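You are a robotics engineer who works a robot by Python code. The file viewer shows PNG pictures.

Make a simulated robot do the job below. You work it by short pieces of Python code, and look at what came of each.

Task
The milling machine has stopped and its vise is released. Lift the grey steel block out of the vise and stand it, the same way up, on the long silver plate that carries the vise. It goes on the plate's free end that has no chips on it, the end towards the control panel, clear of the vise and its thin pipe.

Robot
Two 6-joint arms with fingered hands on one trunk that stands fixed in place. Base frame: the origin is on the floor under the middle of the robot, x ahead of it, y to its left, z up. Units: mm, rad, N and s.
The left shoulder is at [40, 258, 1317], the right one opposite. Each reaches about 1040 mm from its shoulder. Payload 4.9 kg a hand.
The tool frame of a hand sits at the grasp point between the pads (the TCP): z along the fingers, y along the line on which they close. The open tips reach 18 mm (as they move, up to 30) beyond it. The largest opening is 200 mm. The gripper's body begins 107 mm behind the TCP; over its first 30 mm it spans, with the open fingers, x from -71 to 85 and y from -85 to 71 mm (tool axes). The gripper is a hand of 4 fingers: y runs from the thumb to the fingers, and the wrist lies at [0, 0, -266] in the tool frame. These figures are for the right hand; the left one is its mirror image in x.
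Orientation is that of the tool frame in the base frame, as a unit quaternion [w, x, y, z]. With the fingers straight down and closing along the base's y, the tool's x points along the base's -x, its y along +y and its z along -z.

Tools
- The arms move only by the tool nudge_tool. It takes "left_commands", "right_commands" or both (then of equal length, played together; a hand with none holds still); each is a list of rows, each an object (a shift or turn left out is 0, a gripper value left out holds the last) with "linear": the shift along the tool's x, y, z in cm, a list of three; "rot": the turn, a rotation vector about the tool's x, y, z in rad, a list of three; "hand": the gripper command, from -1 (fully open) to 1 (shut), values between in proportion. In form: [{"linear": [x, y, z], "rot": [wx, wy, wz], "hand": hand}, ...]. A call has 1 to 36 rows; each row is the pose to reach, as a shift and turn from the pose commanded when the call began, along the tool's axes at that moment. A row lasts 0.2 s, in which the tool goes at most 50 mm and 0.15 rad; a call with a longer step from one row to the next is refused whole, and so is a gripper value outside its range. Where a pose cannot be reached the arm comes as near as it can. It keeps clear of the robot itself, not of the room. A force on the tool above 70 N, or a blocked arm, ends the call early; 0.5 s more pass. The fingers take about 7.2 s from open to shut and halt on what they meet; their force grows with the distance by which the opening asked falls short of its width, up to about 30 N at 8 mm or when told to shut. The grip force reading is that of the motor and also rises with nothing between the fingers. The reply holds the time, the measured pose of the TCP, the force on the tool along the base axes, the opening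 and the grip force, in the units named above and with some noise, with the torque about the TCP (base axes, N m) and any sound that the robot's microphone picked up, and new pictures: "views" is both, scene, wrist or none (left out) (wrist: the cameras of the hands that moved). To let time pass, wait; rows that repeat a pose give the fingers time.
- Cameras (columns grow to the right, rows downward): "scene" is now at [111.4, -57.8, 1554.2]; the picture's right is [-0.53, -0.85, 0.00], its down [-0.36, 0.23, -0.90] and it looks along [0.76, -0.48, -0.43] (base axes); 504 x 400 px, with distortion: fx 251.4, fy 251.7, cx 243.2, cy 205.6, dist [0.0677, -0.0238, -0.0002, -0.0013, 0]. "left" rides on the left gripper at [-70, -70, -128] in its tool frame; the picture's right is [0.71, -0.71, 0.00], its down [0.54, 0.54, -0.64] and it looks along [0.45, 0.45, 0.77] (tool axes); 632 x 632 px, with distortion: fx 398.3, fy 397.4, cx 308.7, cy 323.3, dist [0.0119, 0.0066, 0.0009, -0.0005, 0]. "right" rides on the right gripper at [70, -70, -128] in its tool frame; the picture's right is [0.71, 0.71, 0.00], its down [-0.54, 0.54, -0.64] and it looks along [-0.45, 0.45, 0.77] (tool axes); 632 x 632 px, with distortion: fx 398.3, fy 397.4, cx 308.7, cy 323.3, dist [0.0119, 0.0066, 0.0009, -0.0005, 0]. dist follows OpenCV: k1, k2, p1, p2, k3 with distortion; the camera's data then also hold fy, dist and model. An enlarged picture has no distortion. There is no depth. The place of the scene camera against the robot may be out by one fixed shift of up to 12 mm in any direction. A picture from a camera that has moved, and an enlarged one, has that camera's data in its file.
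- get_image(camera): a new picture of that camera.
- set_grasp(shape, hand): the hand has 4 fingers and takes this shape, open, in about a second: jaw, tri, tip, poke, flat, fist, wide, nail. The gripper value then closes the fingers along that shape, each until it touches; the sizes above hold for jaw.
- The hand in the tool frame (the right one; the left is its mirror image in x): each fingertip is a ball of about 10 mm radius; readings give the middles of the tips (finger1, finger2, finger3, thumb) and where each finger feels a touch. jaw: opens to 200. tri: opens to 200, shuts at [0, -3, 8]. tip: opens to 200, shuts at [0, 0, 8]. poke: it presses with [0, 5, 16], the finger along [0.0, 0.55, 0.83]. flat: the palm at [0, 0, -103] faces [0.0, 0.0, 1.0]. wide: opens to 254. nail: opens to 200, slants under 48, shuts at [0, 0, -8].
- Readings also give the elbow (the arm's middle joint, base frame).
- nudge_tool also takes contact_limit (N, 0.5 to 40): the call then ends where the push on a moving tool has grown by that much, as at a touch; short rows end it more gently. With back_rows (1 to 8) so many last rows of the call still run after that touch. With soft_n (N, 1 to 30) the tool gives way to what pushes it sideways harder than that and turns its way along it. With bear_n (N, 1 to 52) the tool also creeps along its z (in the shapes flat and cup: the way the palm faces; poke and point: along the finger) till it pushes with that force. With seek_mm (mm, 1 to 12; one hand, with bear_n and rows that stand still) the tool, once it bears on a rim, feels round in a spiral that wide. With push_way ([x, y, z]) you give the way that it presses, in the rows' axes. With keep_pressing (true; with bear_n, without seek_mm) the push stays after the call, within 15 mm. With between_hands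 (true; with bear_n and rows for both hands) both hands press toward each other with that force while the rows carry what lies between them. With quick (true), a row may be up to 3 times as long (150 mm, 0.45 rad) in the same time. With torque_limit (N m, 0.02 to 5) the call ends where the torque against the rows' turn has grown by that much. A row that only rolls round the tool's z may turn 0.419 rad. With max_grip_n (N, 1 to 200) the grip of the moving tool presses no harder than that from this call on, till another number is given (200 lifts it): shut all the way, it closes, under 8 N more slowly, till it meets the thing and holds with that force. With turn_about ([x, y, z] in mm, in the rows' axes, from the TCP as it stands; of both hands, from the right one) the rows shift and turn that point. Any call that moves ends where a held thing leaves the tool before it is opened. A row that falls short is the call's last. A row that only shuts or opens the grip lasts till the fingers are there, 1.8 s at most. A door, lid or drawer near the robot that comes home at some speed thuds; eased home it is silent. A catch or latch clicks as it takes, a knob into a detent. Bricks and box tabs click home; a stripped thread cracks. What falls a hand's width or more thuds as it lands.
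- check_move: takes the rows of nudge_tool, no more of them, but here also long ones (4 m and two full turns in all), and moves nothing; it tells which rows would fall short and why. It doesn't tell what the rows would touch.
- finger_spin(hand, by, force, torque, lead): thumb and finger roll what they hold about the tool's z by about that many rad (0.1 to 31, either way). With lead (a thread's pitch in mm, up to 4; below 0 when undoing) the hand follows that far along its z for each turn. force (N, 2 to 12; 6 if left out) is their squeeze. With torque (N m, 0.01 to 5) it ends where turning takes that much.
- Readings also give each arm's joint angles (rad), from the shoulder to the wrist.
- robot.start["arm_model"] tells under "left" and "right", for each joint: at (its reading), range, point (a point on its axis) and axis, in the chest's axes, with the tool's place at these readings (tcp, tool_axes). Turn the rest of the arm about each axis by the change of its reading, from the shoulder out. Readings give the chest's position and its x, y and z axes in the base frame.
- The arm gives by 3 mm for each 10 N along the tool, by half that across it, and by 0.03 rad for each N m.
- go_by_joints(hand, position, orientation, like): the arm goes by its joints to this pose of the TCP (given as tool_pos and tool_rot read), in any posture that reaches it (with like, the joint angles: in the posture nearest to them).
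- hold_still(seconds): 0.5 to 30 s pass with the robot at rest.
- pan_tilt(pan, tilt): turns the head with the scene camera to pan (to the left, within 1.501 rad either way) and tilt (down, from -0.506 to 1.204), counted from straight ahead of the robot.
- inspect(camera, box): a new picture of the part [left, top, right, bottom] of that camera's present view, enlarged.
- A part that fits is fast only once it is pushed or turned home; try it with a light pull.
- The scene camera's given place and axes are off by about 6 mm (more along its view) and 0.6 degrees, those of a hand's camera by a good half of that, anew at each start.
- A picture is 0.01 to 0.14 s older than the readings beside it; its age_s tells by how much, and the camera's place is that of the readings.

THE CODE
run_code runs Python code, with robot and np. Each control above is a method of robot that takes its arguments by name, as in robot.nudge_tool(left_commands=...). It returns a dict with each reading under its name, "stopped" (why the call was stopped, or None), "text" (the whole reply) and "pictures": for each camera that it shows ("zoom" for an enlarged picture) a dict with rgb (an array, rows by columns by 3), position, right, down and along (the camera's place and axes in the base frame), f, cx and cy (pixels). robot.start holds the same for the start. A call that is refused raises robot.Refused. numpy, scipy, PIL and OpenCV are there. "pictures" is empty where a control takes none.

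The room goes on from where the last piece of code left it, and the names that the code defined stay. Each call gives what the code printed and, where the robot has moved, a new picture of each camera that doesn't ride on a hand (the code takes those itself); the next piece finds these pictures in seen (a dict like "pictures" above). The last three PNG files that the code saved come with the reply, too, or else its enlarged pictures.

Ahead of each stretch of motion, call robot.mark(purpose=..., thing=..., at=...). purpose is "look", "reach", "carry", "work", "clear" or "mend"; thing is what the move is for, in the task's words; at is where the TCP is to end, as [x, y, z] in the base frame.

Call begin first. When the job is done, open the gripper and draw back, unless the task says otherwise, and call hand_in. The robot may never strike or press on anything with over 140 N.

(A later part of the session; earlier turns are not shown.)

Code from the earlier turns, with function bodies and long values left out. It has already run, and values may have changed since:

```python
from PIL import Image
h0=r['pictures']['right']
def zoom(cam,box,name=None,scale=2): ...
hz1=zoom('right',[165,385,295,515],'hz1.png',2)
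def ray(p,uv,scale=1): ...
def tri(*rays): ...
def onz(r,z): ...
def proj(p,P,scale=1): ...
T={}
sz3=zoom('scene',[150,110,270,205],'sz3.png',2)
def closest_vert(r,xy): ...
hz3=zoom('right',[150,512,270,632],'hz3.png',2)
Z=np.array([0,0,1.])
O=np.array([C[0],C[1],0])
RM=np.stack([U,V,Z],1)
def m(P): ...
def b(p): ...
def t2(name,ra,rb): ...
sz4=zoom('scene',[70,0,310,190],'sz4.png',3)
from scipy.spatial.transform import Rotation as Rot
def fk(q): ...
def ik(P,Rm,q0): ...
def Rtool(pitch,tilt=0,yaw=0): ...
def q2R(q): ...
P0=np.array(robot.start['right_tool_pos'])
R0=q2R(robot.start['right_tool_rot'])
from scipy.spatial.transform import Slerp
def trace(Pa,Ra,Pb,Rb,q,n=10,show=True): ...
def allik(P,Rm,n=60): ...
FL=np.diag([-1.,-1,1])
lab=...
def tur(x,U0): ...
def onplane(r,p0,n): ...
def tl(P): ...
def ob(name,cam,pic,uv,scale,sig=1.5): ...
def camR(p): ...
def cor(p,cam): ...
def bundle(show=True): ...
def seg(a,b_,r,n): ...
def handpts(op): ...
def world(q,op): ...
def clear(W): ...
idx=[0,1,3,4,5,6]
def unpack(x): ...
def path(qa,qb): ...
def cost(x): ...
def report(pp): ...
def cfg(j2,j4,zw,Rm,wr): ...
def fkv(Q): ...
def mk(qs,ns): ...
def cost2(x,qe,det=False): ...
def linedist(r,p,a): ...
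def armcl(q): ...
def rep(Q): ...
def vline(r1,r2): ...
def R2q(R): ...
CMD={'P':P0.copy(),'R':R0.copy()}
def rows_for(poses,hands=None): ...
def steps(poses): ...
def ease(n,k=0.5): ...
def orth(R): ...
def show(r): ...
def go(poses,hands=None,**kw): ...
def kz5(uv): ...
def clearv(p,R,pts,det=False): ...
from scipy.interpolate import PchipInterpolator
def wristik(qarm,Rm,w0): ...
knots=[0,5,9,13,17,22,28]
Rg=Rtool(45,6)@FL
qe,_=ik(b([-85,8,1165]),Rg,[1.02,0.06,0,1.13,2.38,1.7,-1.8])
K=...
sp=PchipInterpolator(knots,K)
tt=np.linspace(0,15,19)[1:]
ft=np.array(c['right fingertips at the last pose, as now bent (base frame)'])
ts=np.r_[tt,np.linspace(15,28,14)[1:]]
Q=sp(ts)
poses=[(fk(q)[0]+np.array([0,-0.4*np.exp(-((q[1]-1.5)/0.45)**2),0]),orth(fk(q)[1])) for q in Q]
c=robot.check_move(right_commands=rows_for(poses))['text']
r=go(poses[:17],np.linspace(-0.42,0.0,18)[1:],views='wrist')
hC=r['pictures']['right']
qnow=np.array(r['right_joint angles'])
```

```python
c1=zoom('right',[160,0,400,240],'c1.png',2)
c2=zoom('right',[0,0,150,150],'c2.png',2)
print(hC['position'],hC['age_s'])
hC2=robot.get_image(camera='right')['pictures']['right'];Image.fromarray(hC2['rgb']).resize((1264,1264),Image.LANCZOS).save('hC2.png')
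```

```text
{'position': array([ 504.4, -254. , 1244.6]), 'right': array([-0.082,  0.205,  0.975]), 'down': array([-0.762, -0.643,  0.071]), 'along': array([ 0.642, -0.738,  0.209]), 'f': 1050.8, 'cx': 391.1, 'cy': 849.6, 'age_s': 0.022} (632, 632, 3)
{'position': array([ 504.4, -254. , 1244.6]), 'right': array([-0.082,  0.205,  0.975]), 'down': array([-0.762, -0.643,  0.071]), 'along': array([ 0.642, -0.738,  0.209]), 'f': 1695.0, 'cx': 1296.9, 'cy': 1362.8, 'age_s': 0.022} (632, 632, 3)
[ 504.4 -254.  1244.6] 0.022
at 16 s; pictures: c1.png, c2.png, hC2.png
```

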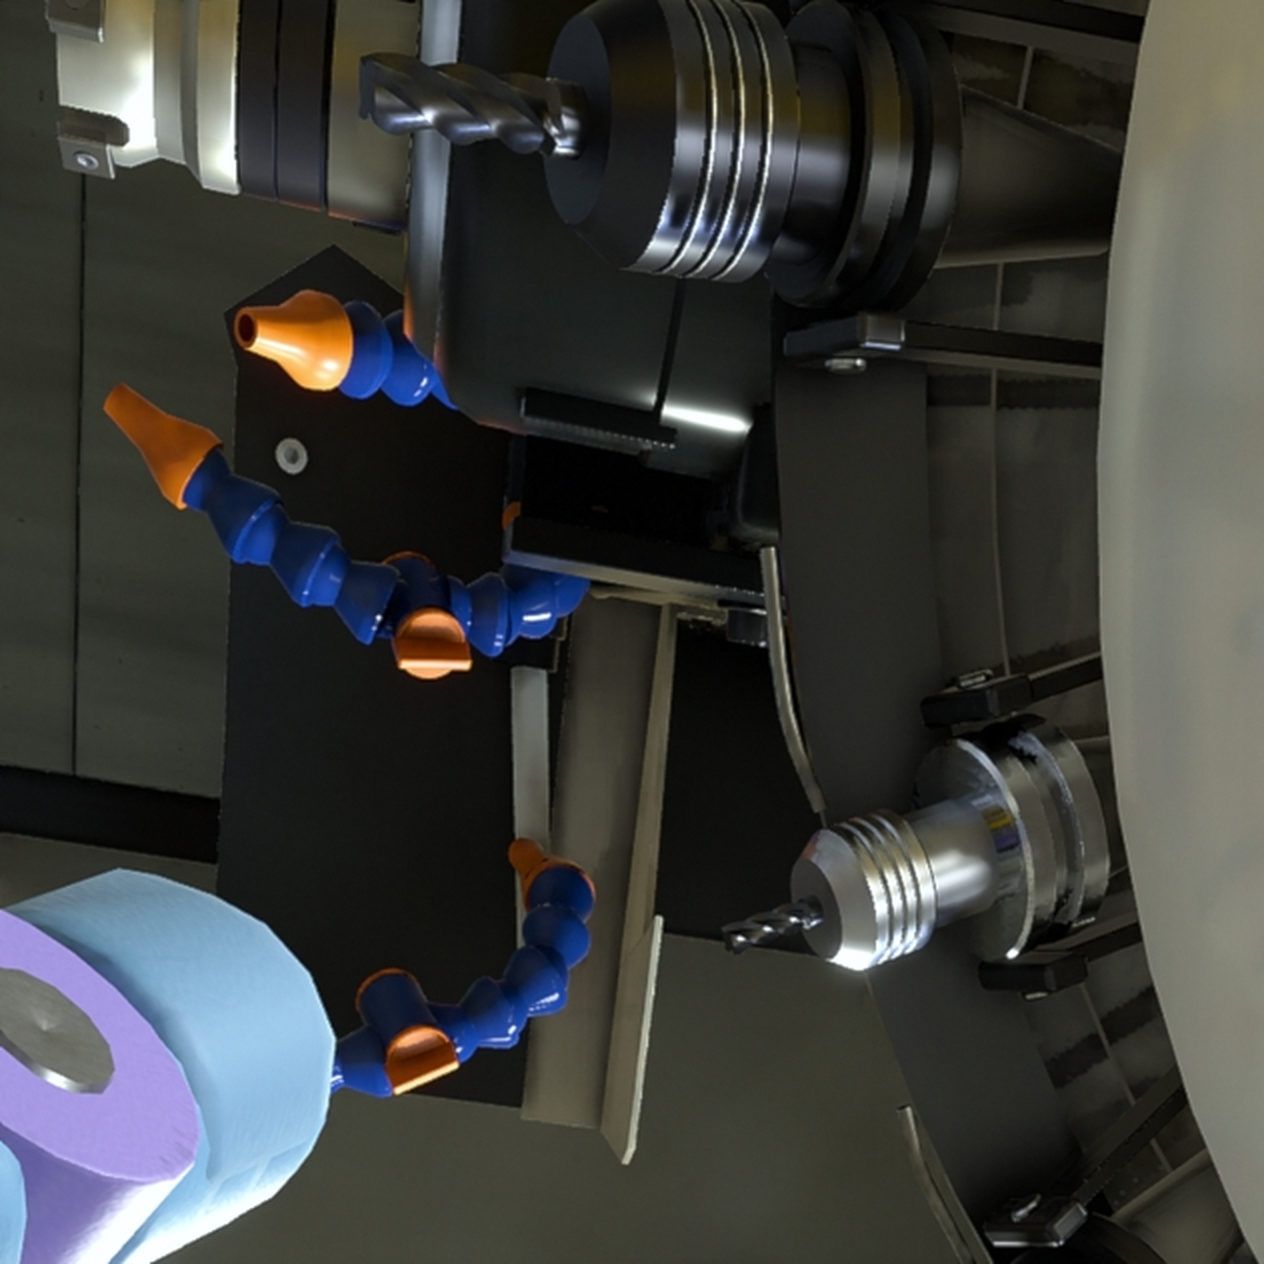

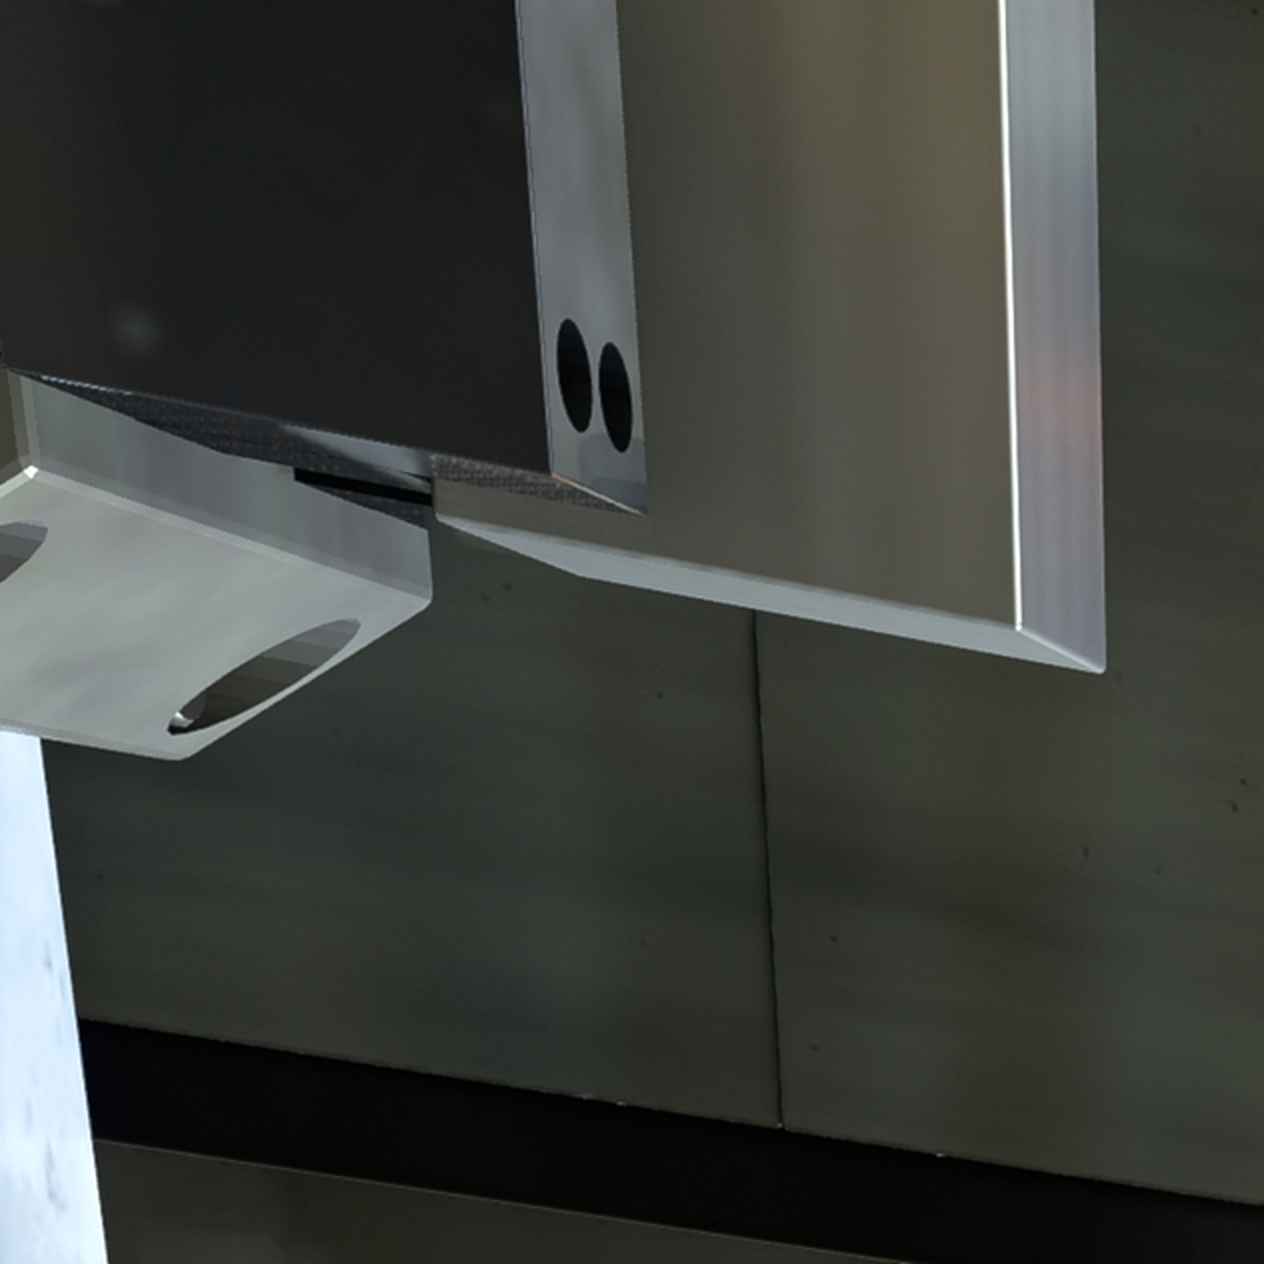

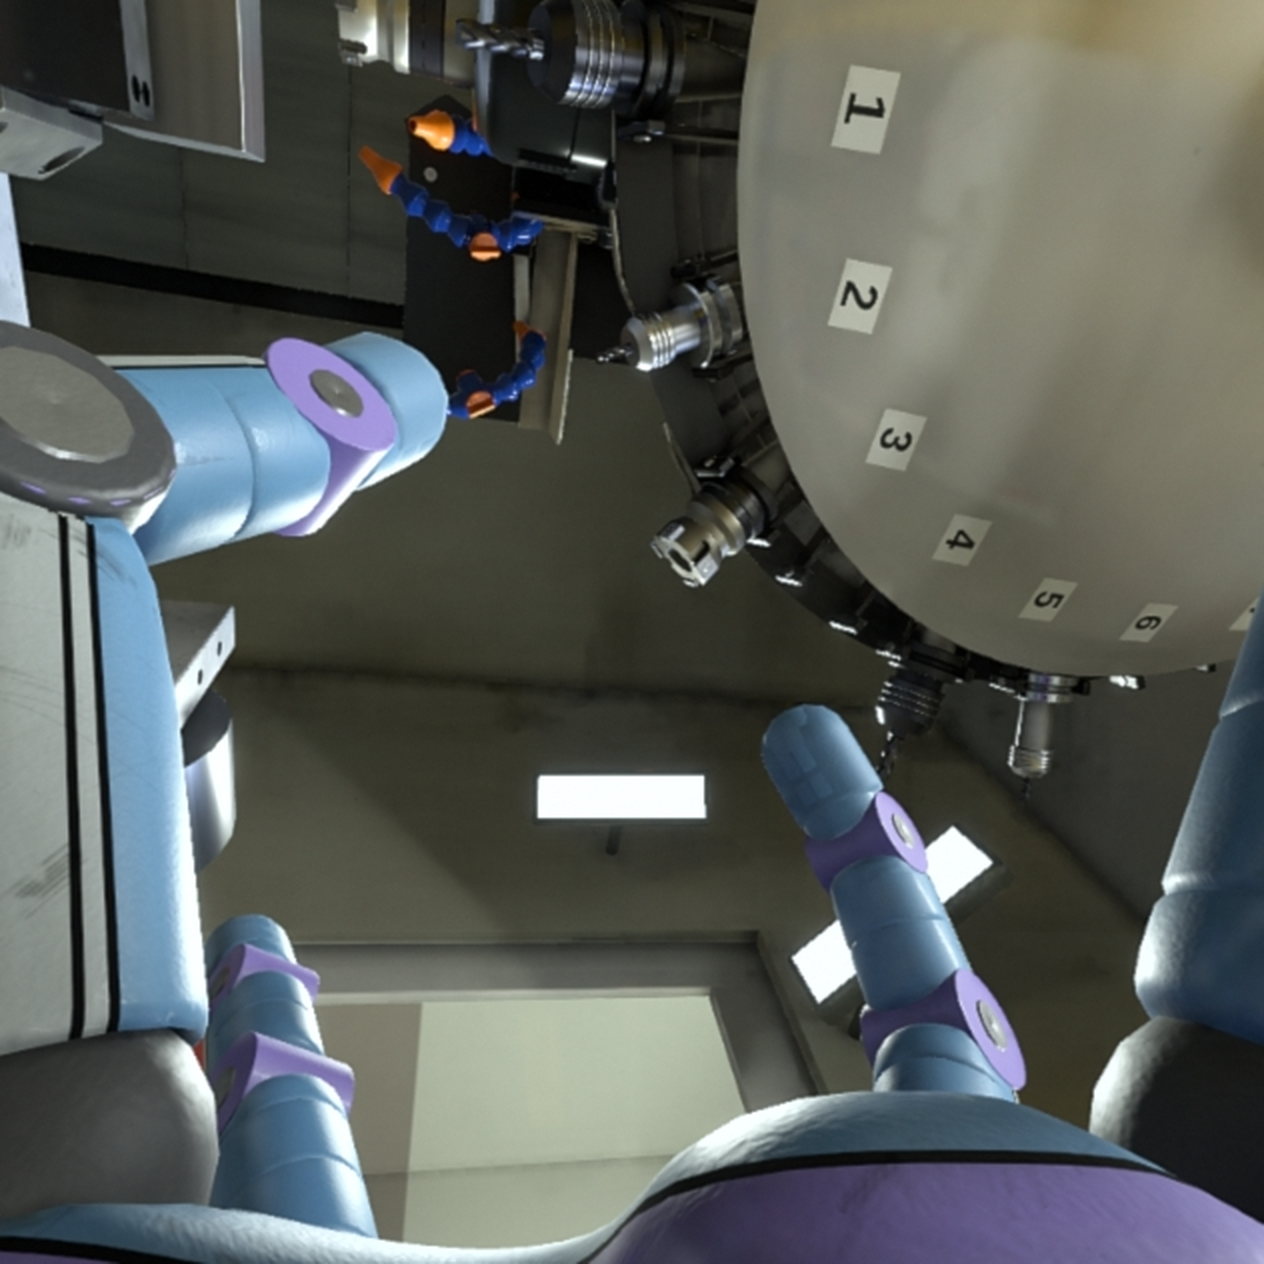

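```python
for k,uv in {'top FR':(1018,628),'top BR':(1104,672),'jaw top FR':(552,474),'jaw top BR':(647,514),'hole RF':(574,376),'hole RB':(616,397),'bot FR':(437,519),'bot BR':(580,576)}.items(): ob(k,'h',c2,uv,2,2)
ob('bot FR','h',hz1,(505,706),2,2);ob('bot BR','h',hz1,(394,787),2,2)
for k,uv,sg in [('endmill tip',(366,88),5),('tool2 tip',(728,939),3),('nozzleA',(112,396),3),('nozzleC',(245,329),3),('nose1',(578,117),5),('nose2',(815,912),4),('valveB',(425,1075),6),('valveA',(433,664),6),('washer',(291,456),2)]: ob(k,'h',c1,uv,2,sg)
for k,uv,sg in [('nozzleA',(429,538),2),('nozzleC',(397,520),3),('valveB',(729,355),4),('valveA',(510,378),4),('washer',(421,403),2),('nose2',(600,345),5)]: ob(k,'s',sz3,uv,2,sg)
ob('nose1','h',hz3,(716,798),2,5)
for k,uv in {1:(866,110),2:(860,297),3:(895,440),4:(962,540),5:(1048,600),6:(1149,623)}.items():
    ob('lab%d'%k,'s',sz4,lab[k],3,2);ob('lab%d'%k,'h',hC2,uv,2,2)
bundle()
```

```text
{'s': array([ 6.812,  5.506, -4.868, -0.004, -0.014,  0.002]), 'h': array([-0.618, -2.853, -0.448,  0.002,  0.003,  0.001])} rms 0.3968298344675856
top FL [  -1.3   41.5 1150.6] [0.4 0.3]
top FR [  -2.   -22.8 1150.7] [1.4 0.8 0.6]
top BR [  32.3  -22.9 1151. ] [0.7 0.3 0.2]
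top BL [  32.9   41.8 1150.9] [0.5 0.3]
jaw top FL [ -33.    34.6 1120.8] [0.3 0.2]
jaw top FR [ -33.   -20.1 1120.5] [0.7 0.2 0.3]
jaw top BR [  -9.4  -19.8 1120.5] [0.2 0.2 0.2]
hole L [ -24.7   26.5 1120.1] [0. 0.]
hole RF [ -25.4  -11.7 1120.4] [0.4 0.3 0.5 0.1]
hole RB [ -15.3  -11.5 1120.4] [0.4 0.2 0.2 0.2]
label TL [ -26.7   38.9 1036.8] [1.7 1.1]
label TR [ -25.8   -0.3 1037.9] [0.5 0.2 0.4]
label BR [ -25.3   -0.1 1023.8] [1.  0.3 0.5]
label BL [ -25.2   39.7 1023.2] [0.1 0.1]
small [  24.1 -111.8 1004.9] [0.1 0.3 0.3 0.2 0.3]
bolt top [  16.7  -58.6 1027.8] [0.4 0.1 0.3]
plate FR [ -88.2 -279.6 1005.3] [0.6 0.1 0.8]
plate FR bot [ -86.7 -280.6  977.4] [1.4 0.9]
end top FL [ -84.6 -282.4 1103.5] [0.6 0.9 1.4]
end bot FR [ -82.8 -311.2  976.4] [0.9 0.3 0.8]
screw F [ -58.3 -159.4 1003.9] [0.1 0.  0.1]
hole mid [  18.9 -177.4 1004.3] [0.1 0.1 0.2]
pipe nut [ -60.7  -97.2 1012.9] [0.2 0.2]
cutter [ 174.4   67.4 1160.8] [0.2 0.1]
endmill tip [  30.    39.8 1231.7] [0.5 0.5 0.3]
nozzleB [ 311.6 -144.8 1126.1] [0.3 0.2]
tool2 tip [  45.   -84.9 1312.6] [0.8 0.8 0.5]
tool3 screw [  21.9 -186.9 1390.2] [0.2 0.1]
green [-457.8 -399.1 1170.9] [0.6 0.2 0.2]
panel BL [-446.  -362.8  939.1] [0.7 0.4 0.4]
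sill R [-383.9 -333.8  869.5] [0.8 0.2 0.6]
open R [-361.5 -315.2  878. ] [0.6 0.4 0.6]
estop [-494.  -475.8 1006.2] [0.1 0.2]
wheel handle [-498.6 -632.2 1102.8] [0.3 0.4]
mode knob [-490.2 -396.3 1369.8] [0. 0.]
vise knob [-489.1 -397.4 1274.3] [0.3 0.3]
panel BR [-459.5 -678.4  959.3] [0.5 0.7]
handle bot [-428.9  205.8 1056.6] [0.2 0.2]
lab21 [   2.5  115.6 1411. ] [0.5 0.6]
lab20 [   2.3  188.3 1436.4] [0. 0.]
lab19 [   1.7  249.9 1481.9] [0.2 0.4]
hub1 [ -31.3   91.2 1623.4] [0. 0.]
hub2 [ -32.2  114.3 1663.1] [0.1 0.2]
hub3 [ -32.6   91.3 1702.9] [0.1 0.2]
cycC [-448.3 -375.8 1140. ] [0.2 0.1]
axY [-448.6 -406.5 1106.4] [0.9 0.4]
axZ [-448.8 -426.4 1106.4] [0.1 0.1]
tabcorner [-221.   174.6  822.2] [1.5 0.5]
bot FR [  -2.5  -22.9 1100.3] [0.1 0.1]
bot BR [  32.2  -23.1 1100.8] [0.2 0.3]
nozzleA [ 331.1   16.6 1156.8] [0.2 0.3]
nozzleC [ 234.    27.6 1199.8] [0. 0.]
nose1 [  42.9   45.2 1267.1] [0. 0.]
nose2 [  55.3  -77.5 1331.8] [0.1 0.2]
valveB [ 310.9 -158.5 1261.3] [0.5 0.6]
valveA [ 311.4  -37.9 1253.5] [0.7 1. ]
washer [ 461.3   21.1 1201.5] [0.2 0.5]
lab1 [  -4.4   38.8 1409.4] [0.3 0.2]
lab2 [  -4.1  -34.4 1429.2] [0.5 0.4]
lab3 [  -3.7  -98.7 1469.3] [0.3 0.3]
lab4 [  -4.8 -147.9 1527. ] [0.3 0.3]
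lab5 [  -4.8 -178.2 1596.6] [0.5 0.6]
lab6 [  -6.4 -186.6 1671.5] [0.3 0.4]
at 16 s; pictures: none, as the robot has not moved
```

```python
Pn,Rn=np.array(r['right_tool_pos']),q2R(r['right_tool_rot']);HC=cor(hC2,'h')
def tl2(P,Pn,Rn): return ((P-Pn)@Rn).round(1)
print('finger2',[tl2(onplane(ray(HC,uv,2),Pn+Rn[:,0]*x,Rn[:,0]),Pn,Rn) for uv,x in [((992,1022),12),((902,826),11),((806,752),0)]])
print('thumb',[tl2(onplane(ray(HC,uv,2),Pn+Rn[:,0]*x,Rn[:,0]),Pn,Rn) for uv,x in [((48,405),13),((337,392),11),((388,392),0)]])
def handpts2(op):
    P=[];rt=op/2+10
    for sg in(1,-1):
        ch=[(0,sg*54,-112),(0,sg*(56+0.36*rt),-58),(0,sg*(18+0.83*rt),-20),(0,sg*rt,8)]
        for i in range(3): P+=seg(ch[i],ch[i+1],[13.5,13,10.5][i],8)
        ch=[(sg*54,0,-114),(sg*97,0,-68),(sg*127,0,-36),(sg*145,0,-12)]
        for i in range(3): P+=seg(ch[i],ch[i+1],[13.5,13,11][i],8)
    for t in np.arange(24)*np.pi/12: P.append(np.r_[55*np.cos(t),55*np.sin(t),-126,21])
    P+=seg((0,0,-150),(0,0,-266),50,5)
    P+=[np.r_[75,-75,-148,20],np.r_[70,-70,-135,14],np.r_[75,-75,-168,6]]
    return np.array(P)
a1=np.array([0.34,0.14,0.93]);n1=np.array([42.9,45.2,1267.1]);a2=np.array([0.4,0.36,0.84]);n2=np.array([55.3,-77.5,1331.8])
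CYL={'endmill':(n1-38*a1,a1,38,5.5),'nose':(n1,a1,6,16),'nut':(n1+6*a1,a1,45,20.5),'flange':(n1+45*a1,a1,40,36),'tool2':(n2-24*a2,a2,24,3.5),'nut2':(n2,a2,60,15),'visebase':(np.array([15,12,1004.]),Z,24,82)}
BX={'plate':([-89,-281,977],[125,320,1005]),'endpl':([-86,-312,976],[125,-281,1104]),'tail':([-70,-385,880],[120,-312,1150]),'jawF':([-33,-20,1079],[-9,35,1120.6]),'jawB':([39,-20,1079],[64,35,1120.6]),'vbody':([-27,-30,1000],[62,50,1080]),'vbody2':([-27,-48,1000],[62,68,1055]),'pipes':([-70,-106,1000],[-25,125,1052]),'turret':([-12,-230,1375],[150,330,1950]),'table':([-300,-500,0],[300,500,885])}
def hclear(p,R,op,pts=None):
    h=handpts2(op) if pts is None else pts;W=(h[:,:3]@R.T+p-O)@RM;out={}
    for k,(lo,hi) in BX.items(): out[k]=(np.linalg.norm(np.maximum(np.maximum(np.array(lo)-W,W-np.array(hi)),0),axis=1)-h[:,3]).min()
    for k,(c,a_,L,rr) in CYL.items():
        s=(W-c)@a_;rad=np.linalg.norm(W-c-s[:,None]*a_,axis=1);out[k]=(np.hypot(np.maximum(rad-rr,0),np.maximum(np.maximum(-s,s-L),0))-h[:,3]).min()
    return [(k,round(v)) for k,v in sorted(out.items(),key=lambda kv:kv[1])[:4]]
for tilt in (0,3,5):
    Rg=Rtool(45,tilt)@FL
    for p,op in [((-70,9.4,1147),100),((-30,9.4,1143),100),((9.6,9.4,1141),100),((9.6,5,1156),64),((9.6,-2,1170),64),((0,-50,1170),64),((-8,-80,1162),64),((-15,-110,1145),64)]: print(tilt,p,hclear(b(p),Rg,op))
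for yaw in (-8,-12):
  for p in [(-15,-175,1045),(-20,-185,1045),(-25,-190,1045)]: print(yaw,p,hclear(b(p),Rtool(45,3,yaw)@FL,88),ik(b(p),Rtool(45,3,yaw)@FL,qe)[0])
```

```text
finger2 [array([ 12. ,  88.6, -54.4]), array([ 11. ,  80.3, -11.5]), array([-0. , 64.2,  8.5])]
thumb [array([ 13. , -89. , -56.4]), array([ 11. , -69.8, -16.1]), array([ -0. , -62.1,  16.7])]
0 (-70, 9.4, 1147) [('nose', 17), ('nut', 19), ('endmill', 20), ('jawF', 38)]
0 (-30, 9.4, 1143) [('nose', 11), ('nut', 13), ('endmill', 16), ('jawF', 24)]
0 (9.6, 9.4, 1141) [('nose', 10), ('nut', 11), ('endmill', 15), ('pipes', 20)]
0 (9.6, 5, 1156) [('nut', 8), ('nose', 12), ('pipes', 22), ('endmill', 22)]
0 (9.6, -2, 1170) [('nut', 16), ('flange', 18), ('nose', 21), ('pipes', 29)]
0 (0, -50, 1170) [('tool2', 28), ('nut2', 29), ('jawF', 36), ('pipes', 36)]
0 (-8, -80, 1162) [('tool2', 19), ('jawF', 30), ('nut2', 35), ('pipes', 41)]
0 (-15, -110, 1145) [('jawF', 41), ('tool2', 42), ('pipes', 45), ('plate', 48)]
3 (-70, 9.4, 1147) [('nose', 22), ('nut', 23), ('endmill', 25), ('jawF', 36)]
3 (-30, 9.4, 1143) [('nose', 17), ('nut', 17), ('endmill', 22), ('jawF', 23)]
3 (9.6, 9.4, 1141) [('nut', 15), ('nose', 16), ('pipes', 20), ('endmill', 21)]
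3 (9.6, 5, 1156) [('nut', 14), ('nose', 18), ('pipes', 22), ('endmill', 28)]
3 (9.6, -2, 1170) [('nut', 22), ('flange', 22), ('nose', 27), ('pipes', 29)]
3 (0, -50, 1170) [('tool2', 23), ('nut2', 27), ('pipes', 37), ('jawF', 38)]
3 (-8, -80, 1162) [('tool2', 19), ('jawF', 32), ('nut2', 37), ('pipes', 41)]
3 (-15, -110, 1145) [('jawF', 42), ('pipes', 45), ('tool2', 45), ('plate', 48)]
5 (-70, 9.4, 1147) [('nose', 25), ('nut', 26), ('endmill', 29), ('jawF', 36)]
5 (-30, 9.4, 1143) [('nose', 20), ('nut', 21), ('jawF', 22), ('endmill', 26)]
5 (9.6, 9.4, 1141) [('nut', 19), ('nose', 19), ('pipes', 20), ('endmill', 25)]
5 (9.6, 5, 1156) [('nut', 18), ('nose', 22), ('pipes', 22), ('jawB', 28)]
5 (9.6, -2, 1170) [('flange', 26), ('nut', 26), ('pipes', 29), ('nose', 31)]
5 (0, -50, 1170) [('tool2', 21), ('nut2', 27), ('pipes', 37), ('turret', 37)]
5 (-8, -80, 1162) [('tool2', 20), ('jawF', 33), ('nut2', 38), ('pipes', 41)]
5 (-15, -110, 1145) [('jawF', 42), ('pipes', 45), ('tool2', 47), ('plate', 48)]
-8 (-15, -175, 1045) [('pipes', 0), ('plate', 21), ('endpl', 21), ('visebase', 44)] [ 0.679  0.374  0.     1.384  2.678  1.611 -1.585]
-8 (-20, -185, 1045) [('pipes', 6), ('endpl', 11), ('plate', 21), ('tail', 42)] [ 0.657  0.4    0.     1.412  2.7    1.621 -1.585]
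-8 (-25, -190, 1045) [('endpl', 6), ('pipes', 10), ('plate', 21), ('tail', 38)] [ 0.639  0.414  0.     1.437  2.71   1.632 -1.584]
-12 (-15, -175, 1045) [('pipes', 2), ('plate', 21), ('endpl', 25), ('visebase', 44)] [ 0.695  0.345  0.     1.368  2.592  1.635 -1.535]
-12 (-20, -185, 1045) [('pipes', 6), ('endpl', 15), ('plate', 21), ('tail', 47)] [ 0.673  0.369  0.     1.397  2.612  1.647 -1.538]
-12 (-25, -190, 1045) [('pipes', 10), ('endpl', 10), ('plate', 21), ('tail', 42)] [ 0.655  0.383  0.     1.422  2.621  1.659 -1.539]
at 16 s; pictures: none, as the robot has not moved
```

```python
Rg=Rtool(45,3)@FL
Ppre=b([-62,9.4,1147])
qe,_=ik(Ppre,Rg,qe)
K2=K.copy();K2[-1]=qe;sp2=PchipInterpolator(knots,K2)
t0_=tt[16];ts=t0_+(28-t0_)*ease(16,0.3)
poses=[(fk(q)[0],orth(fk(q)[1])) for q in sp2(ts)];poses[-1]=(Ppre,Rg)
print(steps(poses));print([(tuple(m(p)),hclear(p,R,100)[0]) for p,R in poses[6:]])
c=robot.check_move(right_commands=rows_for(poses))['text'];print(c)
assert c.startswith('every') and max(s[1] for s in steps(poses))<=0.15 and min(hclear(p,R,100)[0][1] for p,R in poses)>15
robot.mark(purpose='reach',thing='grey steel block',at=Ppre.tolist())
r=go(poses,views='wrist')
hD=robot.get_image(camera='right')['pictures']['right'];Image.fromarray(hD['rgb']).resize((1264,1264),Image.LANCZOS).save('hD.png')
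sD=zoom('scene',[140,140,290,258],'sD.png',2)
```

```text
[(14, 0.08), (14, 0.09), (15, 0.1), (15, 0.11), (18, 0.13), (23, 0.14), (26, 0.14), (27, 0.13), (26, 0.1), (25, 0.09), (24, 0.08), (22, 0.07), (19, 0.06), (15, 0.05), (12, 0.04), (11, 0.04)]
[((np.float64(-191.1), np.float64(-107.3), np.float64(1177.9)), ('plate', 143)), ((np.float64(-170.9), np.float64(-94.1), np.float64(1164.8)), ('pipes', 131)), ((np.float64(-152.0), np.float64(-78.7), np.float64(1156.6)), ('jawF', 113)), ((np.float64(-134.4), np.float64(-61.7), np.float64(1150.6)), ('jawF', 94)), ((np.float64(-118.5), np.float64(-43.7), np.float64(1146.0)), ('jawF', 78)), ((np.float64(-104.4), np.float64(-27.0), np.float64(1143.2)), ('jawF', 63)), ((np.float64(-92.2), np.float64(-13.0), np.float64(1142.3)), ('jawF', 51)), ((np.float64(-81.4), np.float64(-2.3), np.float64(1142.8)), ('nose', 37)), ((np.float64(-71.5), np.float64(5.0), np.float64(1144.4)), ('nose', 26)), ((np.float64(-62.0), np.float64(9.4), np.float64(1147.0)), ('nose', 19))]
every row is in reach
right fingertips at the last pose, as now bent (base frame): [[926.0, -384.0, 1258.0], [823.0, -396.0, 1138.0], [745.0, -289.0, 1053.0], [874.0, -287.0, 1144.0]]
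None
t: 19.3
right_tool_pos: [842.1, -336.8, 1146.9]
right_tool_rot: [0.057, 0.9, -0.208, 0.379]
right_wrist_force: [0.4, -0.2, -0.1]
right_moment: [0.0, 0.01, 0.01]
right_grip_width: 98.8
right_grasp_force: 0.0
right_shape: tip
right_fingertips: [[145.2, -0.6, -12.0], [-0.4, 59.7, 8.6], [-143.4, -0.3, -11.3], [0.3, -60.3, 9.6]]
right_joint angles: [0.862, 0.023, 0.0, 1.424, 2.309, 1.861, -1.806]
right_elbow: [346.5, -268.5, 1099.5]
right joints allow a turn about the tool's z of: [4.712, -1.047]
head pan, tilt: [-0.562, 0.45]
M [ -63.4   11.3 1146.9]
err [-0.508  2.329 -0.1  ] [ 0.001 -0.     0.003]
{'position': array([ 111.4,  -57.6, 1553.6]), 'right': array([-0.533, -0.846, -0.   ]), 'down': array([-0.368,  0.232, -0.9  ]), 'along': array([ 0.762, -0.479, -0.435]), 'f': 847.9, 'cx': 345.0, 'cy': 219.7, 'age_s': 0.032} (396, 504, 3)
at 19 s; pictures: scene, hD.png, sD.png
```

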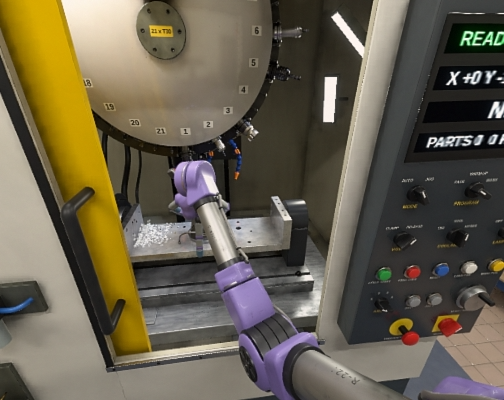

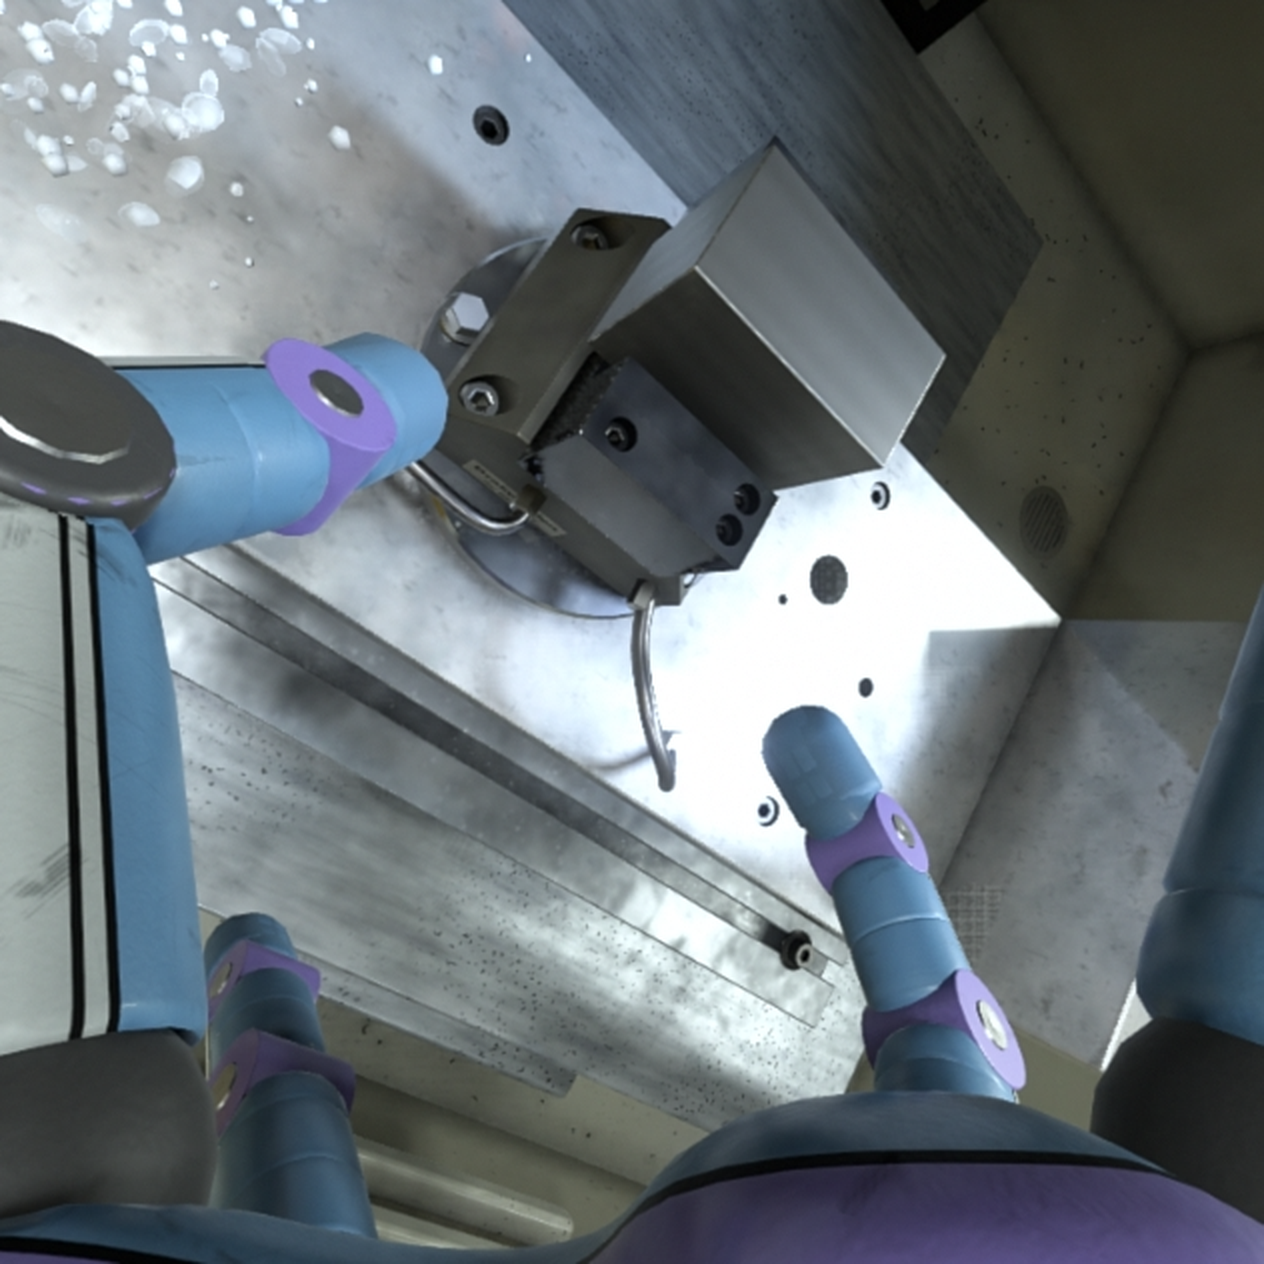

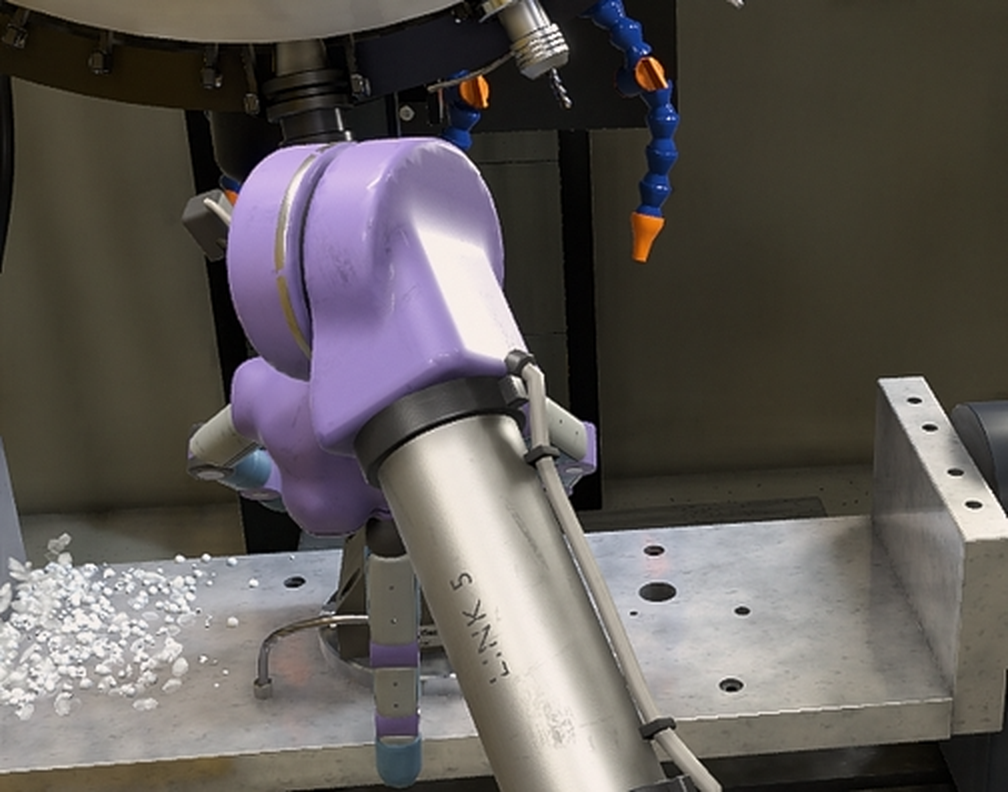

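```python
new={'top FL':(695,268),'top FR':(882,467),'top BR':(945,356),'top BL':(774,140),'hole L':(620,434),'hole RF':(728,530),'hole RB':(746,498),'jaw top FR':(738,569),'jaw top FL':(581,431),'small':(783,599),'hole mid':(866,687),'screw F':(767,810)}
HD=cor(hD,'h')
for k,uv in new.items(): print(k,uv,proj(HD,T[k],2).round()); ob(k,'h',hD,uv,2,1.5)
bundle(False)
for k in list(new)+['bot FR','bot BR','plate FR','end top FL','pipe nut','endmill tip','nose1','tool2 tip']: print(k,m(T[k]))
HD=cor(hD,'h');Pn,Rn=np.array(r['right_tool_pos']),q2R(r['right_tool_rot'])
print('tips',proj(HD,[Pn+Rn@np.array(f) for f in r['right_fingertips'][1:]],2))
print('end plate',[m(onz(ray(HD,uv,2),T['small'][2])) for uv in [(1060,621),(945,876),(829,579)]])
```

```text
top FL (695, 268) [[669. 289.]]
top FR (882, 467) [[862. 490.]]
top BR (945, 356) [[924. 379.]]
top BL (774, 140) [[748. 167.]]
hole L (620, 434) [[600. 454.]]
hole RF (728, 530) [[710. 552.]]
hole RB (746, 498) [[728. 520.]]
jaw top FR (738, 569) [[718. 595.]]
jaw top FL (581, 431) [[556. 459.]]
small (783, 599) [[770. 612.]]
hole mid (866, 687) [[853. 697.]]
screw F (767, 810) [[755. 822.]]
{'s': array([ 7.073,  7.127, -3.728, -0.003, -0.014,  0.003]), 'h': array([-3.608, -4.026,  2.011,  0.001,  0.001,  0.001])} rms 0.4469747145907912
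top FL [   6.6   41.3 1146.4]
top FR [   6.5  -23.1 1146.2]
top BR [  41.5  -23.3 1146.4]
top BL [  42.9   42.2 1146.2]
hole L [ -16.9   26.5 1115.4]
hole RF [ -17.   -11.8 1115.4]
hole RB [  -6.7  -11.7 1115.4]
jaw top FR [ -23.8  -20.1 1115.2]
jaw top FL [ -23.4   35.2 1115.3]
small [  33.  -113.1  999.1]
hole mid [  26.7 -179.4  999.3]
screw F [ -50.9 -161.1  998.6]
bot FR [   6.6  -23.  1094.8]
bot BR [  41.8  -23.3 1095.3]
plate FR [ -80.8 -282.1  999.6]
end top FL [ -77.5 -284.9 1098.8]
pipe nut [ -52.5  -98.2 1007.1]
endmill tip [  38.2   39.9 1228.2]
nose1 [  51.    45.2 1263.9]
tool2 tip [  52.6  -86.  1310. ]
tips [[804.237 745.413]
 [254.261 950.816]
 [394.827 408.182]]
end plate [array([ 135.7, -284.4,  999.1]), array([ -25.6, -284.6,  999.1]), array([  56.5, -130.7,  999.1])]
at 19 s; pictures: none, as the robot has not moved
```

```python
from PIL import ImageDraw
def overlay(pic,r,name,extra=[],scale=2):
    Hc=cor(pic,'h');Pn,Rn=np.array(r['right_tool_pos']),q2R(r['right_tool_rot'])
    im=Image.fromarray(pic['rgb']);im=im.resize((im.width*scale,im.height*scale),Image.LANCZOS);d=ImageDraw.Draw(im)
    for f in r['right_fingertips'][1:]:
        c=Pn+Rn@np.array(f);v=c-Hc['position'];v/=np.linalg.norm(v);e1=np.cross(v,[0,0,1.]);e1/=np.linalg.norm(e1);e2=np.cross(v,e1)
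        uv=proj(Hc,[c+10*(np.cos(t)*e1+np.sin(t)*e2) for t in np.linspace(0,2*np.pi,40)],scale);d.line([tuple(x) for x in uv],fill='red',width=1)
    for poly in extra: d.line([tuple(x) for x in proj(Hc,poly,scale)],fill='lime',width=1)
    im.save(name)
overlay(hD,r,'ov.png',[[T[k] for k in['top FL','top FR','top BR','top BL','top FL']]])
print(hD['position'],Pn+Rn@np.array([70,-70,-128]),hC2['position'],h0['position'],P0+R0@np.array([70,-70,-128]))
```

```text
[ 829.8 -263.3 1291.1] [ 830.892 -263.182 1290.562] [ 504.4 -254.  1244.6] [ 257.  -427.8 1476.4] [ 256.906 -429.412 1476.2  ]
at 19 s; pictures: ov.png
```

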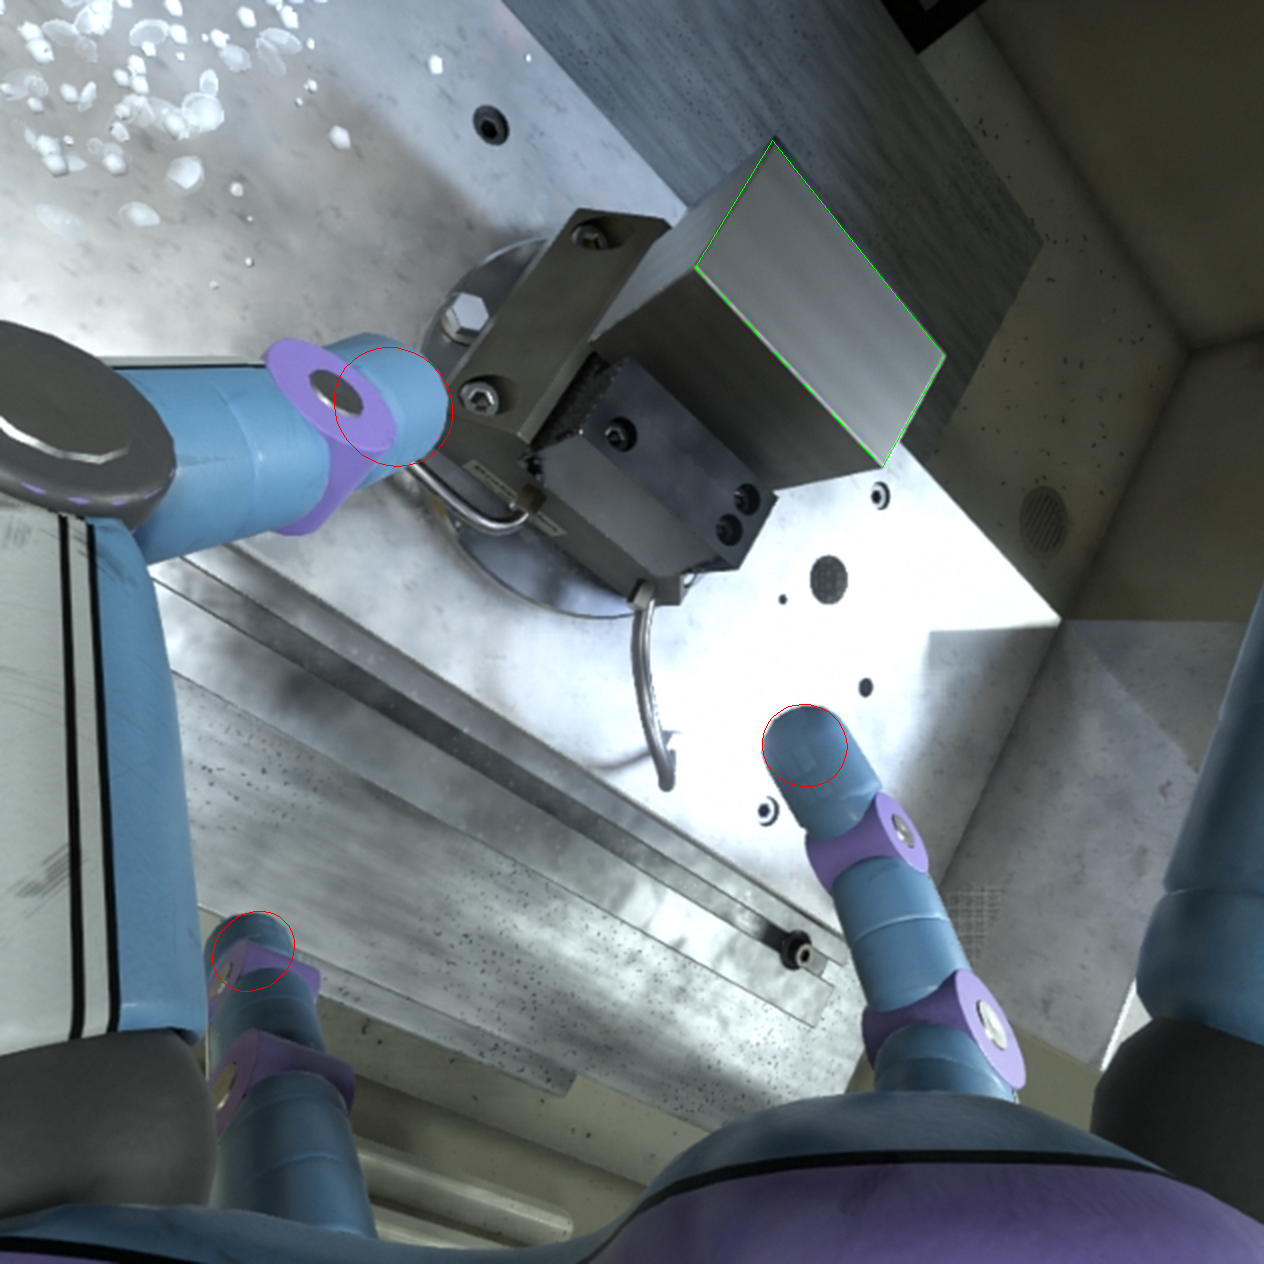

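```python
sh=np.array([8.5,0,-4.5])
n1=m(T['nose1']);n2=m(T['nose2'])
CYL={'endmill':(n1-38*a1,a1,38,5.5),'nose':(n1,a1,6,16),'nut':(n1+6*a1,a1,45,20.5),'flange':(n1+45*a1,a1,40,36),'tool2':(n2-24*a2,a2,24,3.5),'nut2':(n2,a2,60,15),'visebase':(np.array([24,12,999.]),Z,24,82)}
BX={'plate':([-81,-284,971],[136,320,999.3]),'endpl':([-79,-314,970],[136,-283,1099]),'tail':([-62,-388,875],[128,-314,1145]),'jawF':([-24,-20,1074],[0,35,1115.4]),'jawB':([48,-20,1074],[73,35,1115.4]),'vbody':([-19,-30,995],[70,50,1075]),'vbody2':([-19,-48,995],[70,68,1050]),'pipes':([-60,-85,995],[-17,125,1047]),'pipenut':([-63,-107,995],[-40,-85,1032]),'turret':([-6,-230,1372],[150,330,1950]),'table':([-300,-500,0],[300,500,885])}
def line(Pe,Re,n,k=0.5):
    sl=Slerp([0,1],Rot.from_matrix([CMD['R'],Re]));return [(CMD['P']+(Pe-CMD['P'])*s,sl(min(1,s)).as_matrix()) for s in ease(n,k)]
Pg=b([18.6,8.5,1138])
poses=line(Pg,Rg,8,0.7);print([hclear(p,R,100)[0] for p,R in poses])
c=robot.check_move(right_commands=rows_for(poses))['text'];assert c.startswith('every'),c
robot.mark(purpose='reach',thing='grey steel block',at=Pg.tolist())
r=go(poses,[0,0,0,0,0.03,0.07,0.11,0.15])
hE=robot.get_image(camera='right')['pictures']['right'];overlay(hE,r,'hE.png',[[T[k] for k in['top FL','top FR','top BR','top BL','top FL']]])
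Pn,Rn=np.array(r['right_tool_pos']),q2R(r['right_tool_rot']);print([m(Pn+Rn@np.array(f)) for f in r['right_fingertips']])
```

```text
[('nose', 20), ('nose', 18), ('nut', 17), ('nose', 16), ('nut', 15), ('nut', 15), ('nut', 16), ('nut', 16)]
None
t: 21.4
right_tool_pos: [917.2, -373.6, 1137.7]
right_tool_rot: [0.057, 0.9, -0.208, 0.38]
right_wrist_force: [-0.7, 0.8, 0.6]
right_moment: [0.0, 0.02, -0.02]
right_grip_width: 84.1
right_grasp_force: 0.1
right_shape: tip
right_fingertips: [[143.9, 0.1, -11.5], [0.2, 51.6, 7.9], [-143.4, -0.3, -11.3], [0.6, -52.4, 7.5]]
right_joint angles: [1.047, 0.077, 0.0, 1.035, 2.477, 1.583, -1.665]
right_elbow: [379.1, -285.3, 1159.7]
right joints allow a turn about the tool's z of: [4.538, -1.222]
head pan, tilt: [-0.562, 0.45]
M [  20.2    9.2 1137.7]
err [ 1.712 -0.039 -0.3  ] [0.001 0.002 0.003]
[array([ 113.6,    2.9, 1247.5]), array([  25.9,  -42. , 1129.4]), array([ -89.1,   14.8, 1044.3]), array([  26. ,   61.8, 1135.7])]
at 21 s; pictures: scene, hE.png
```

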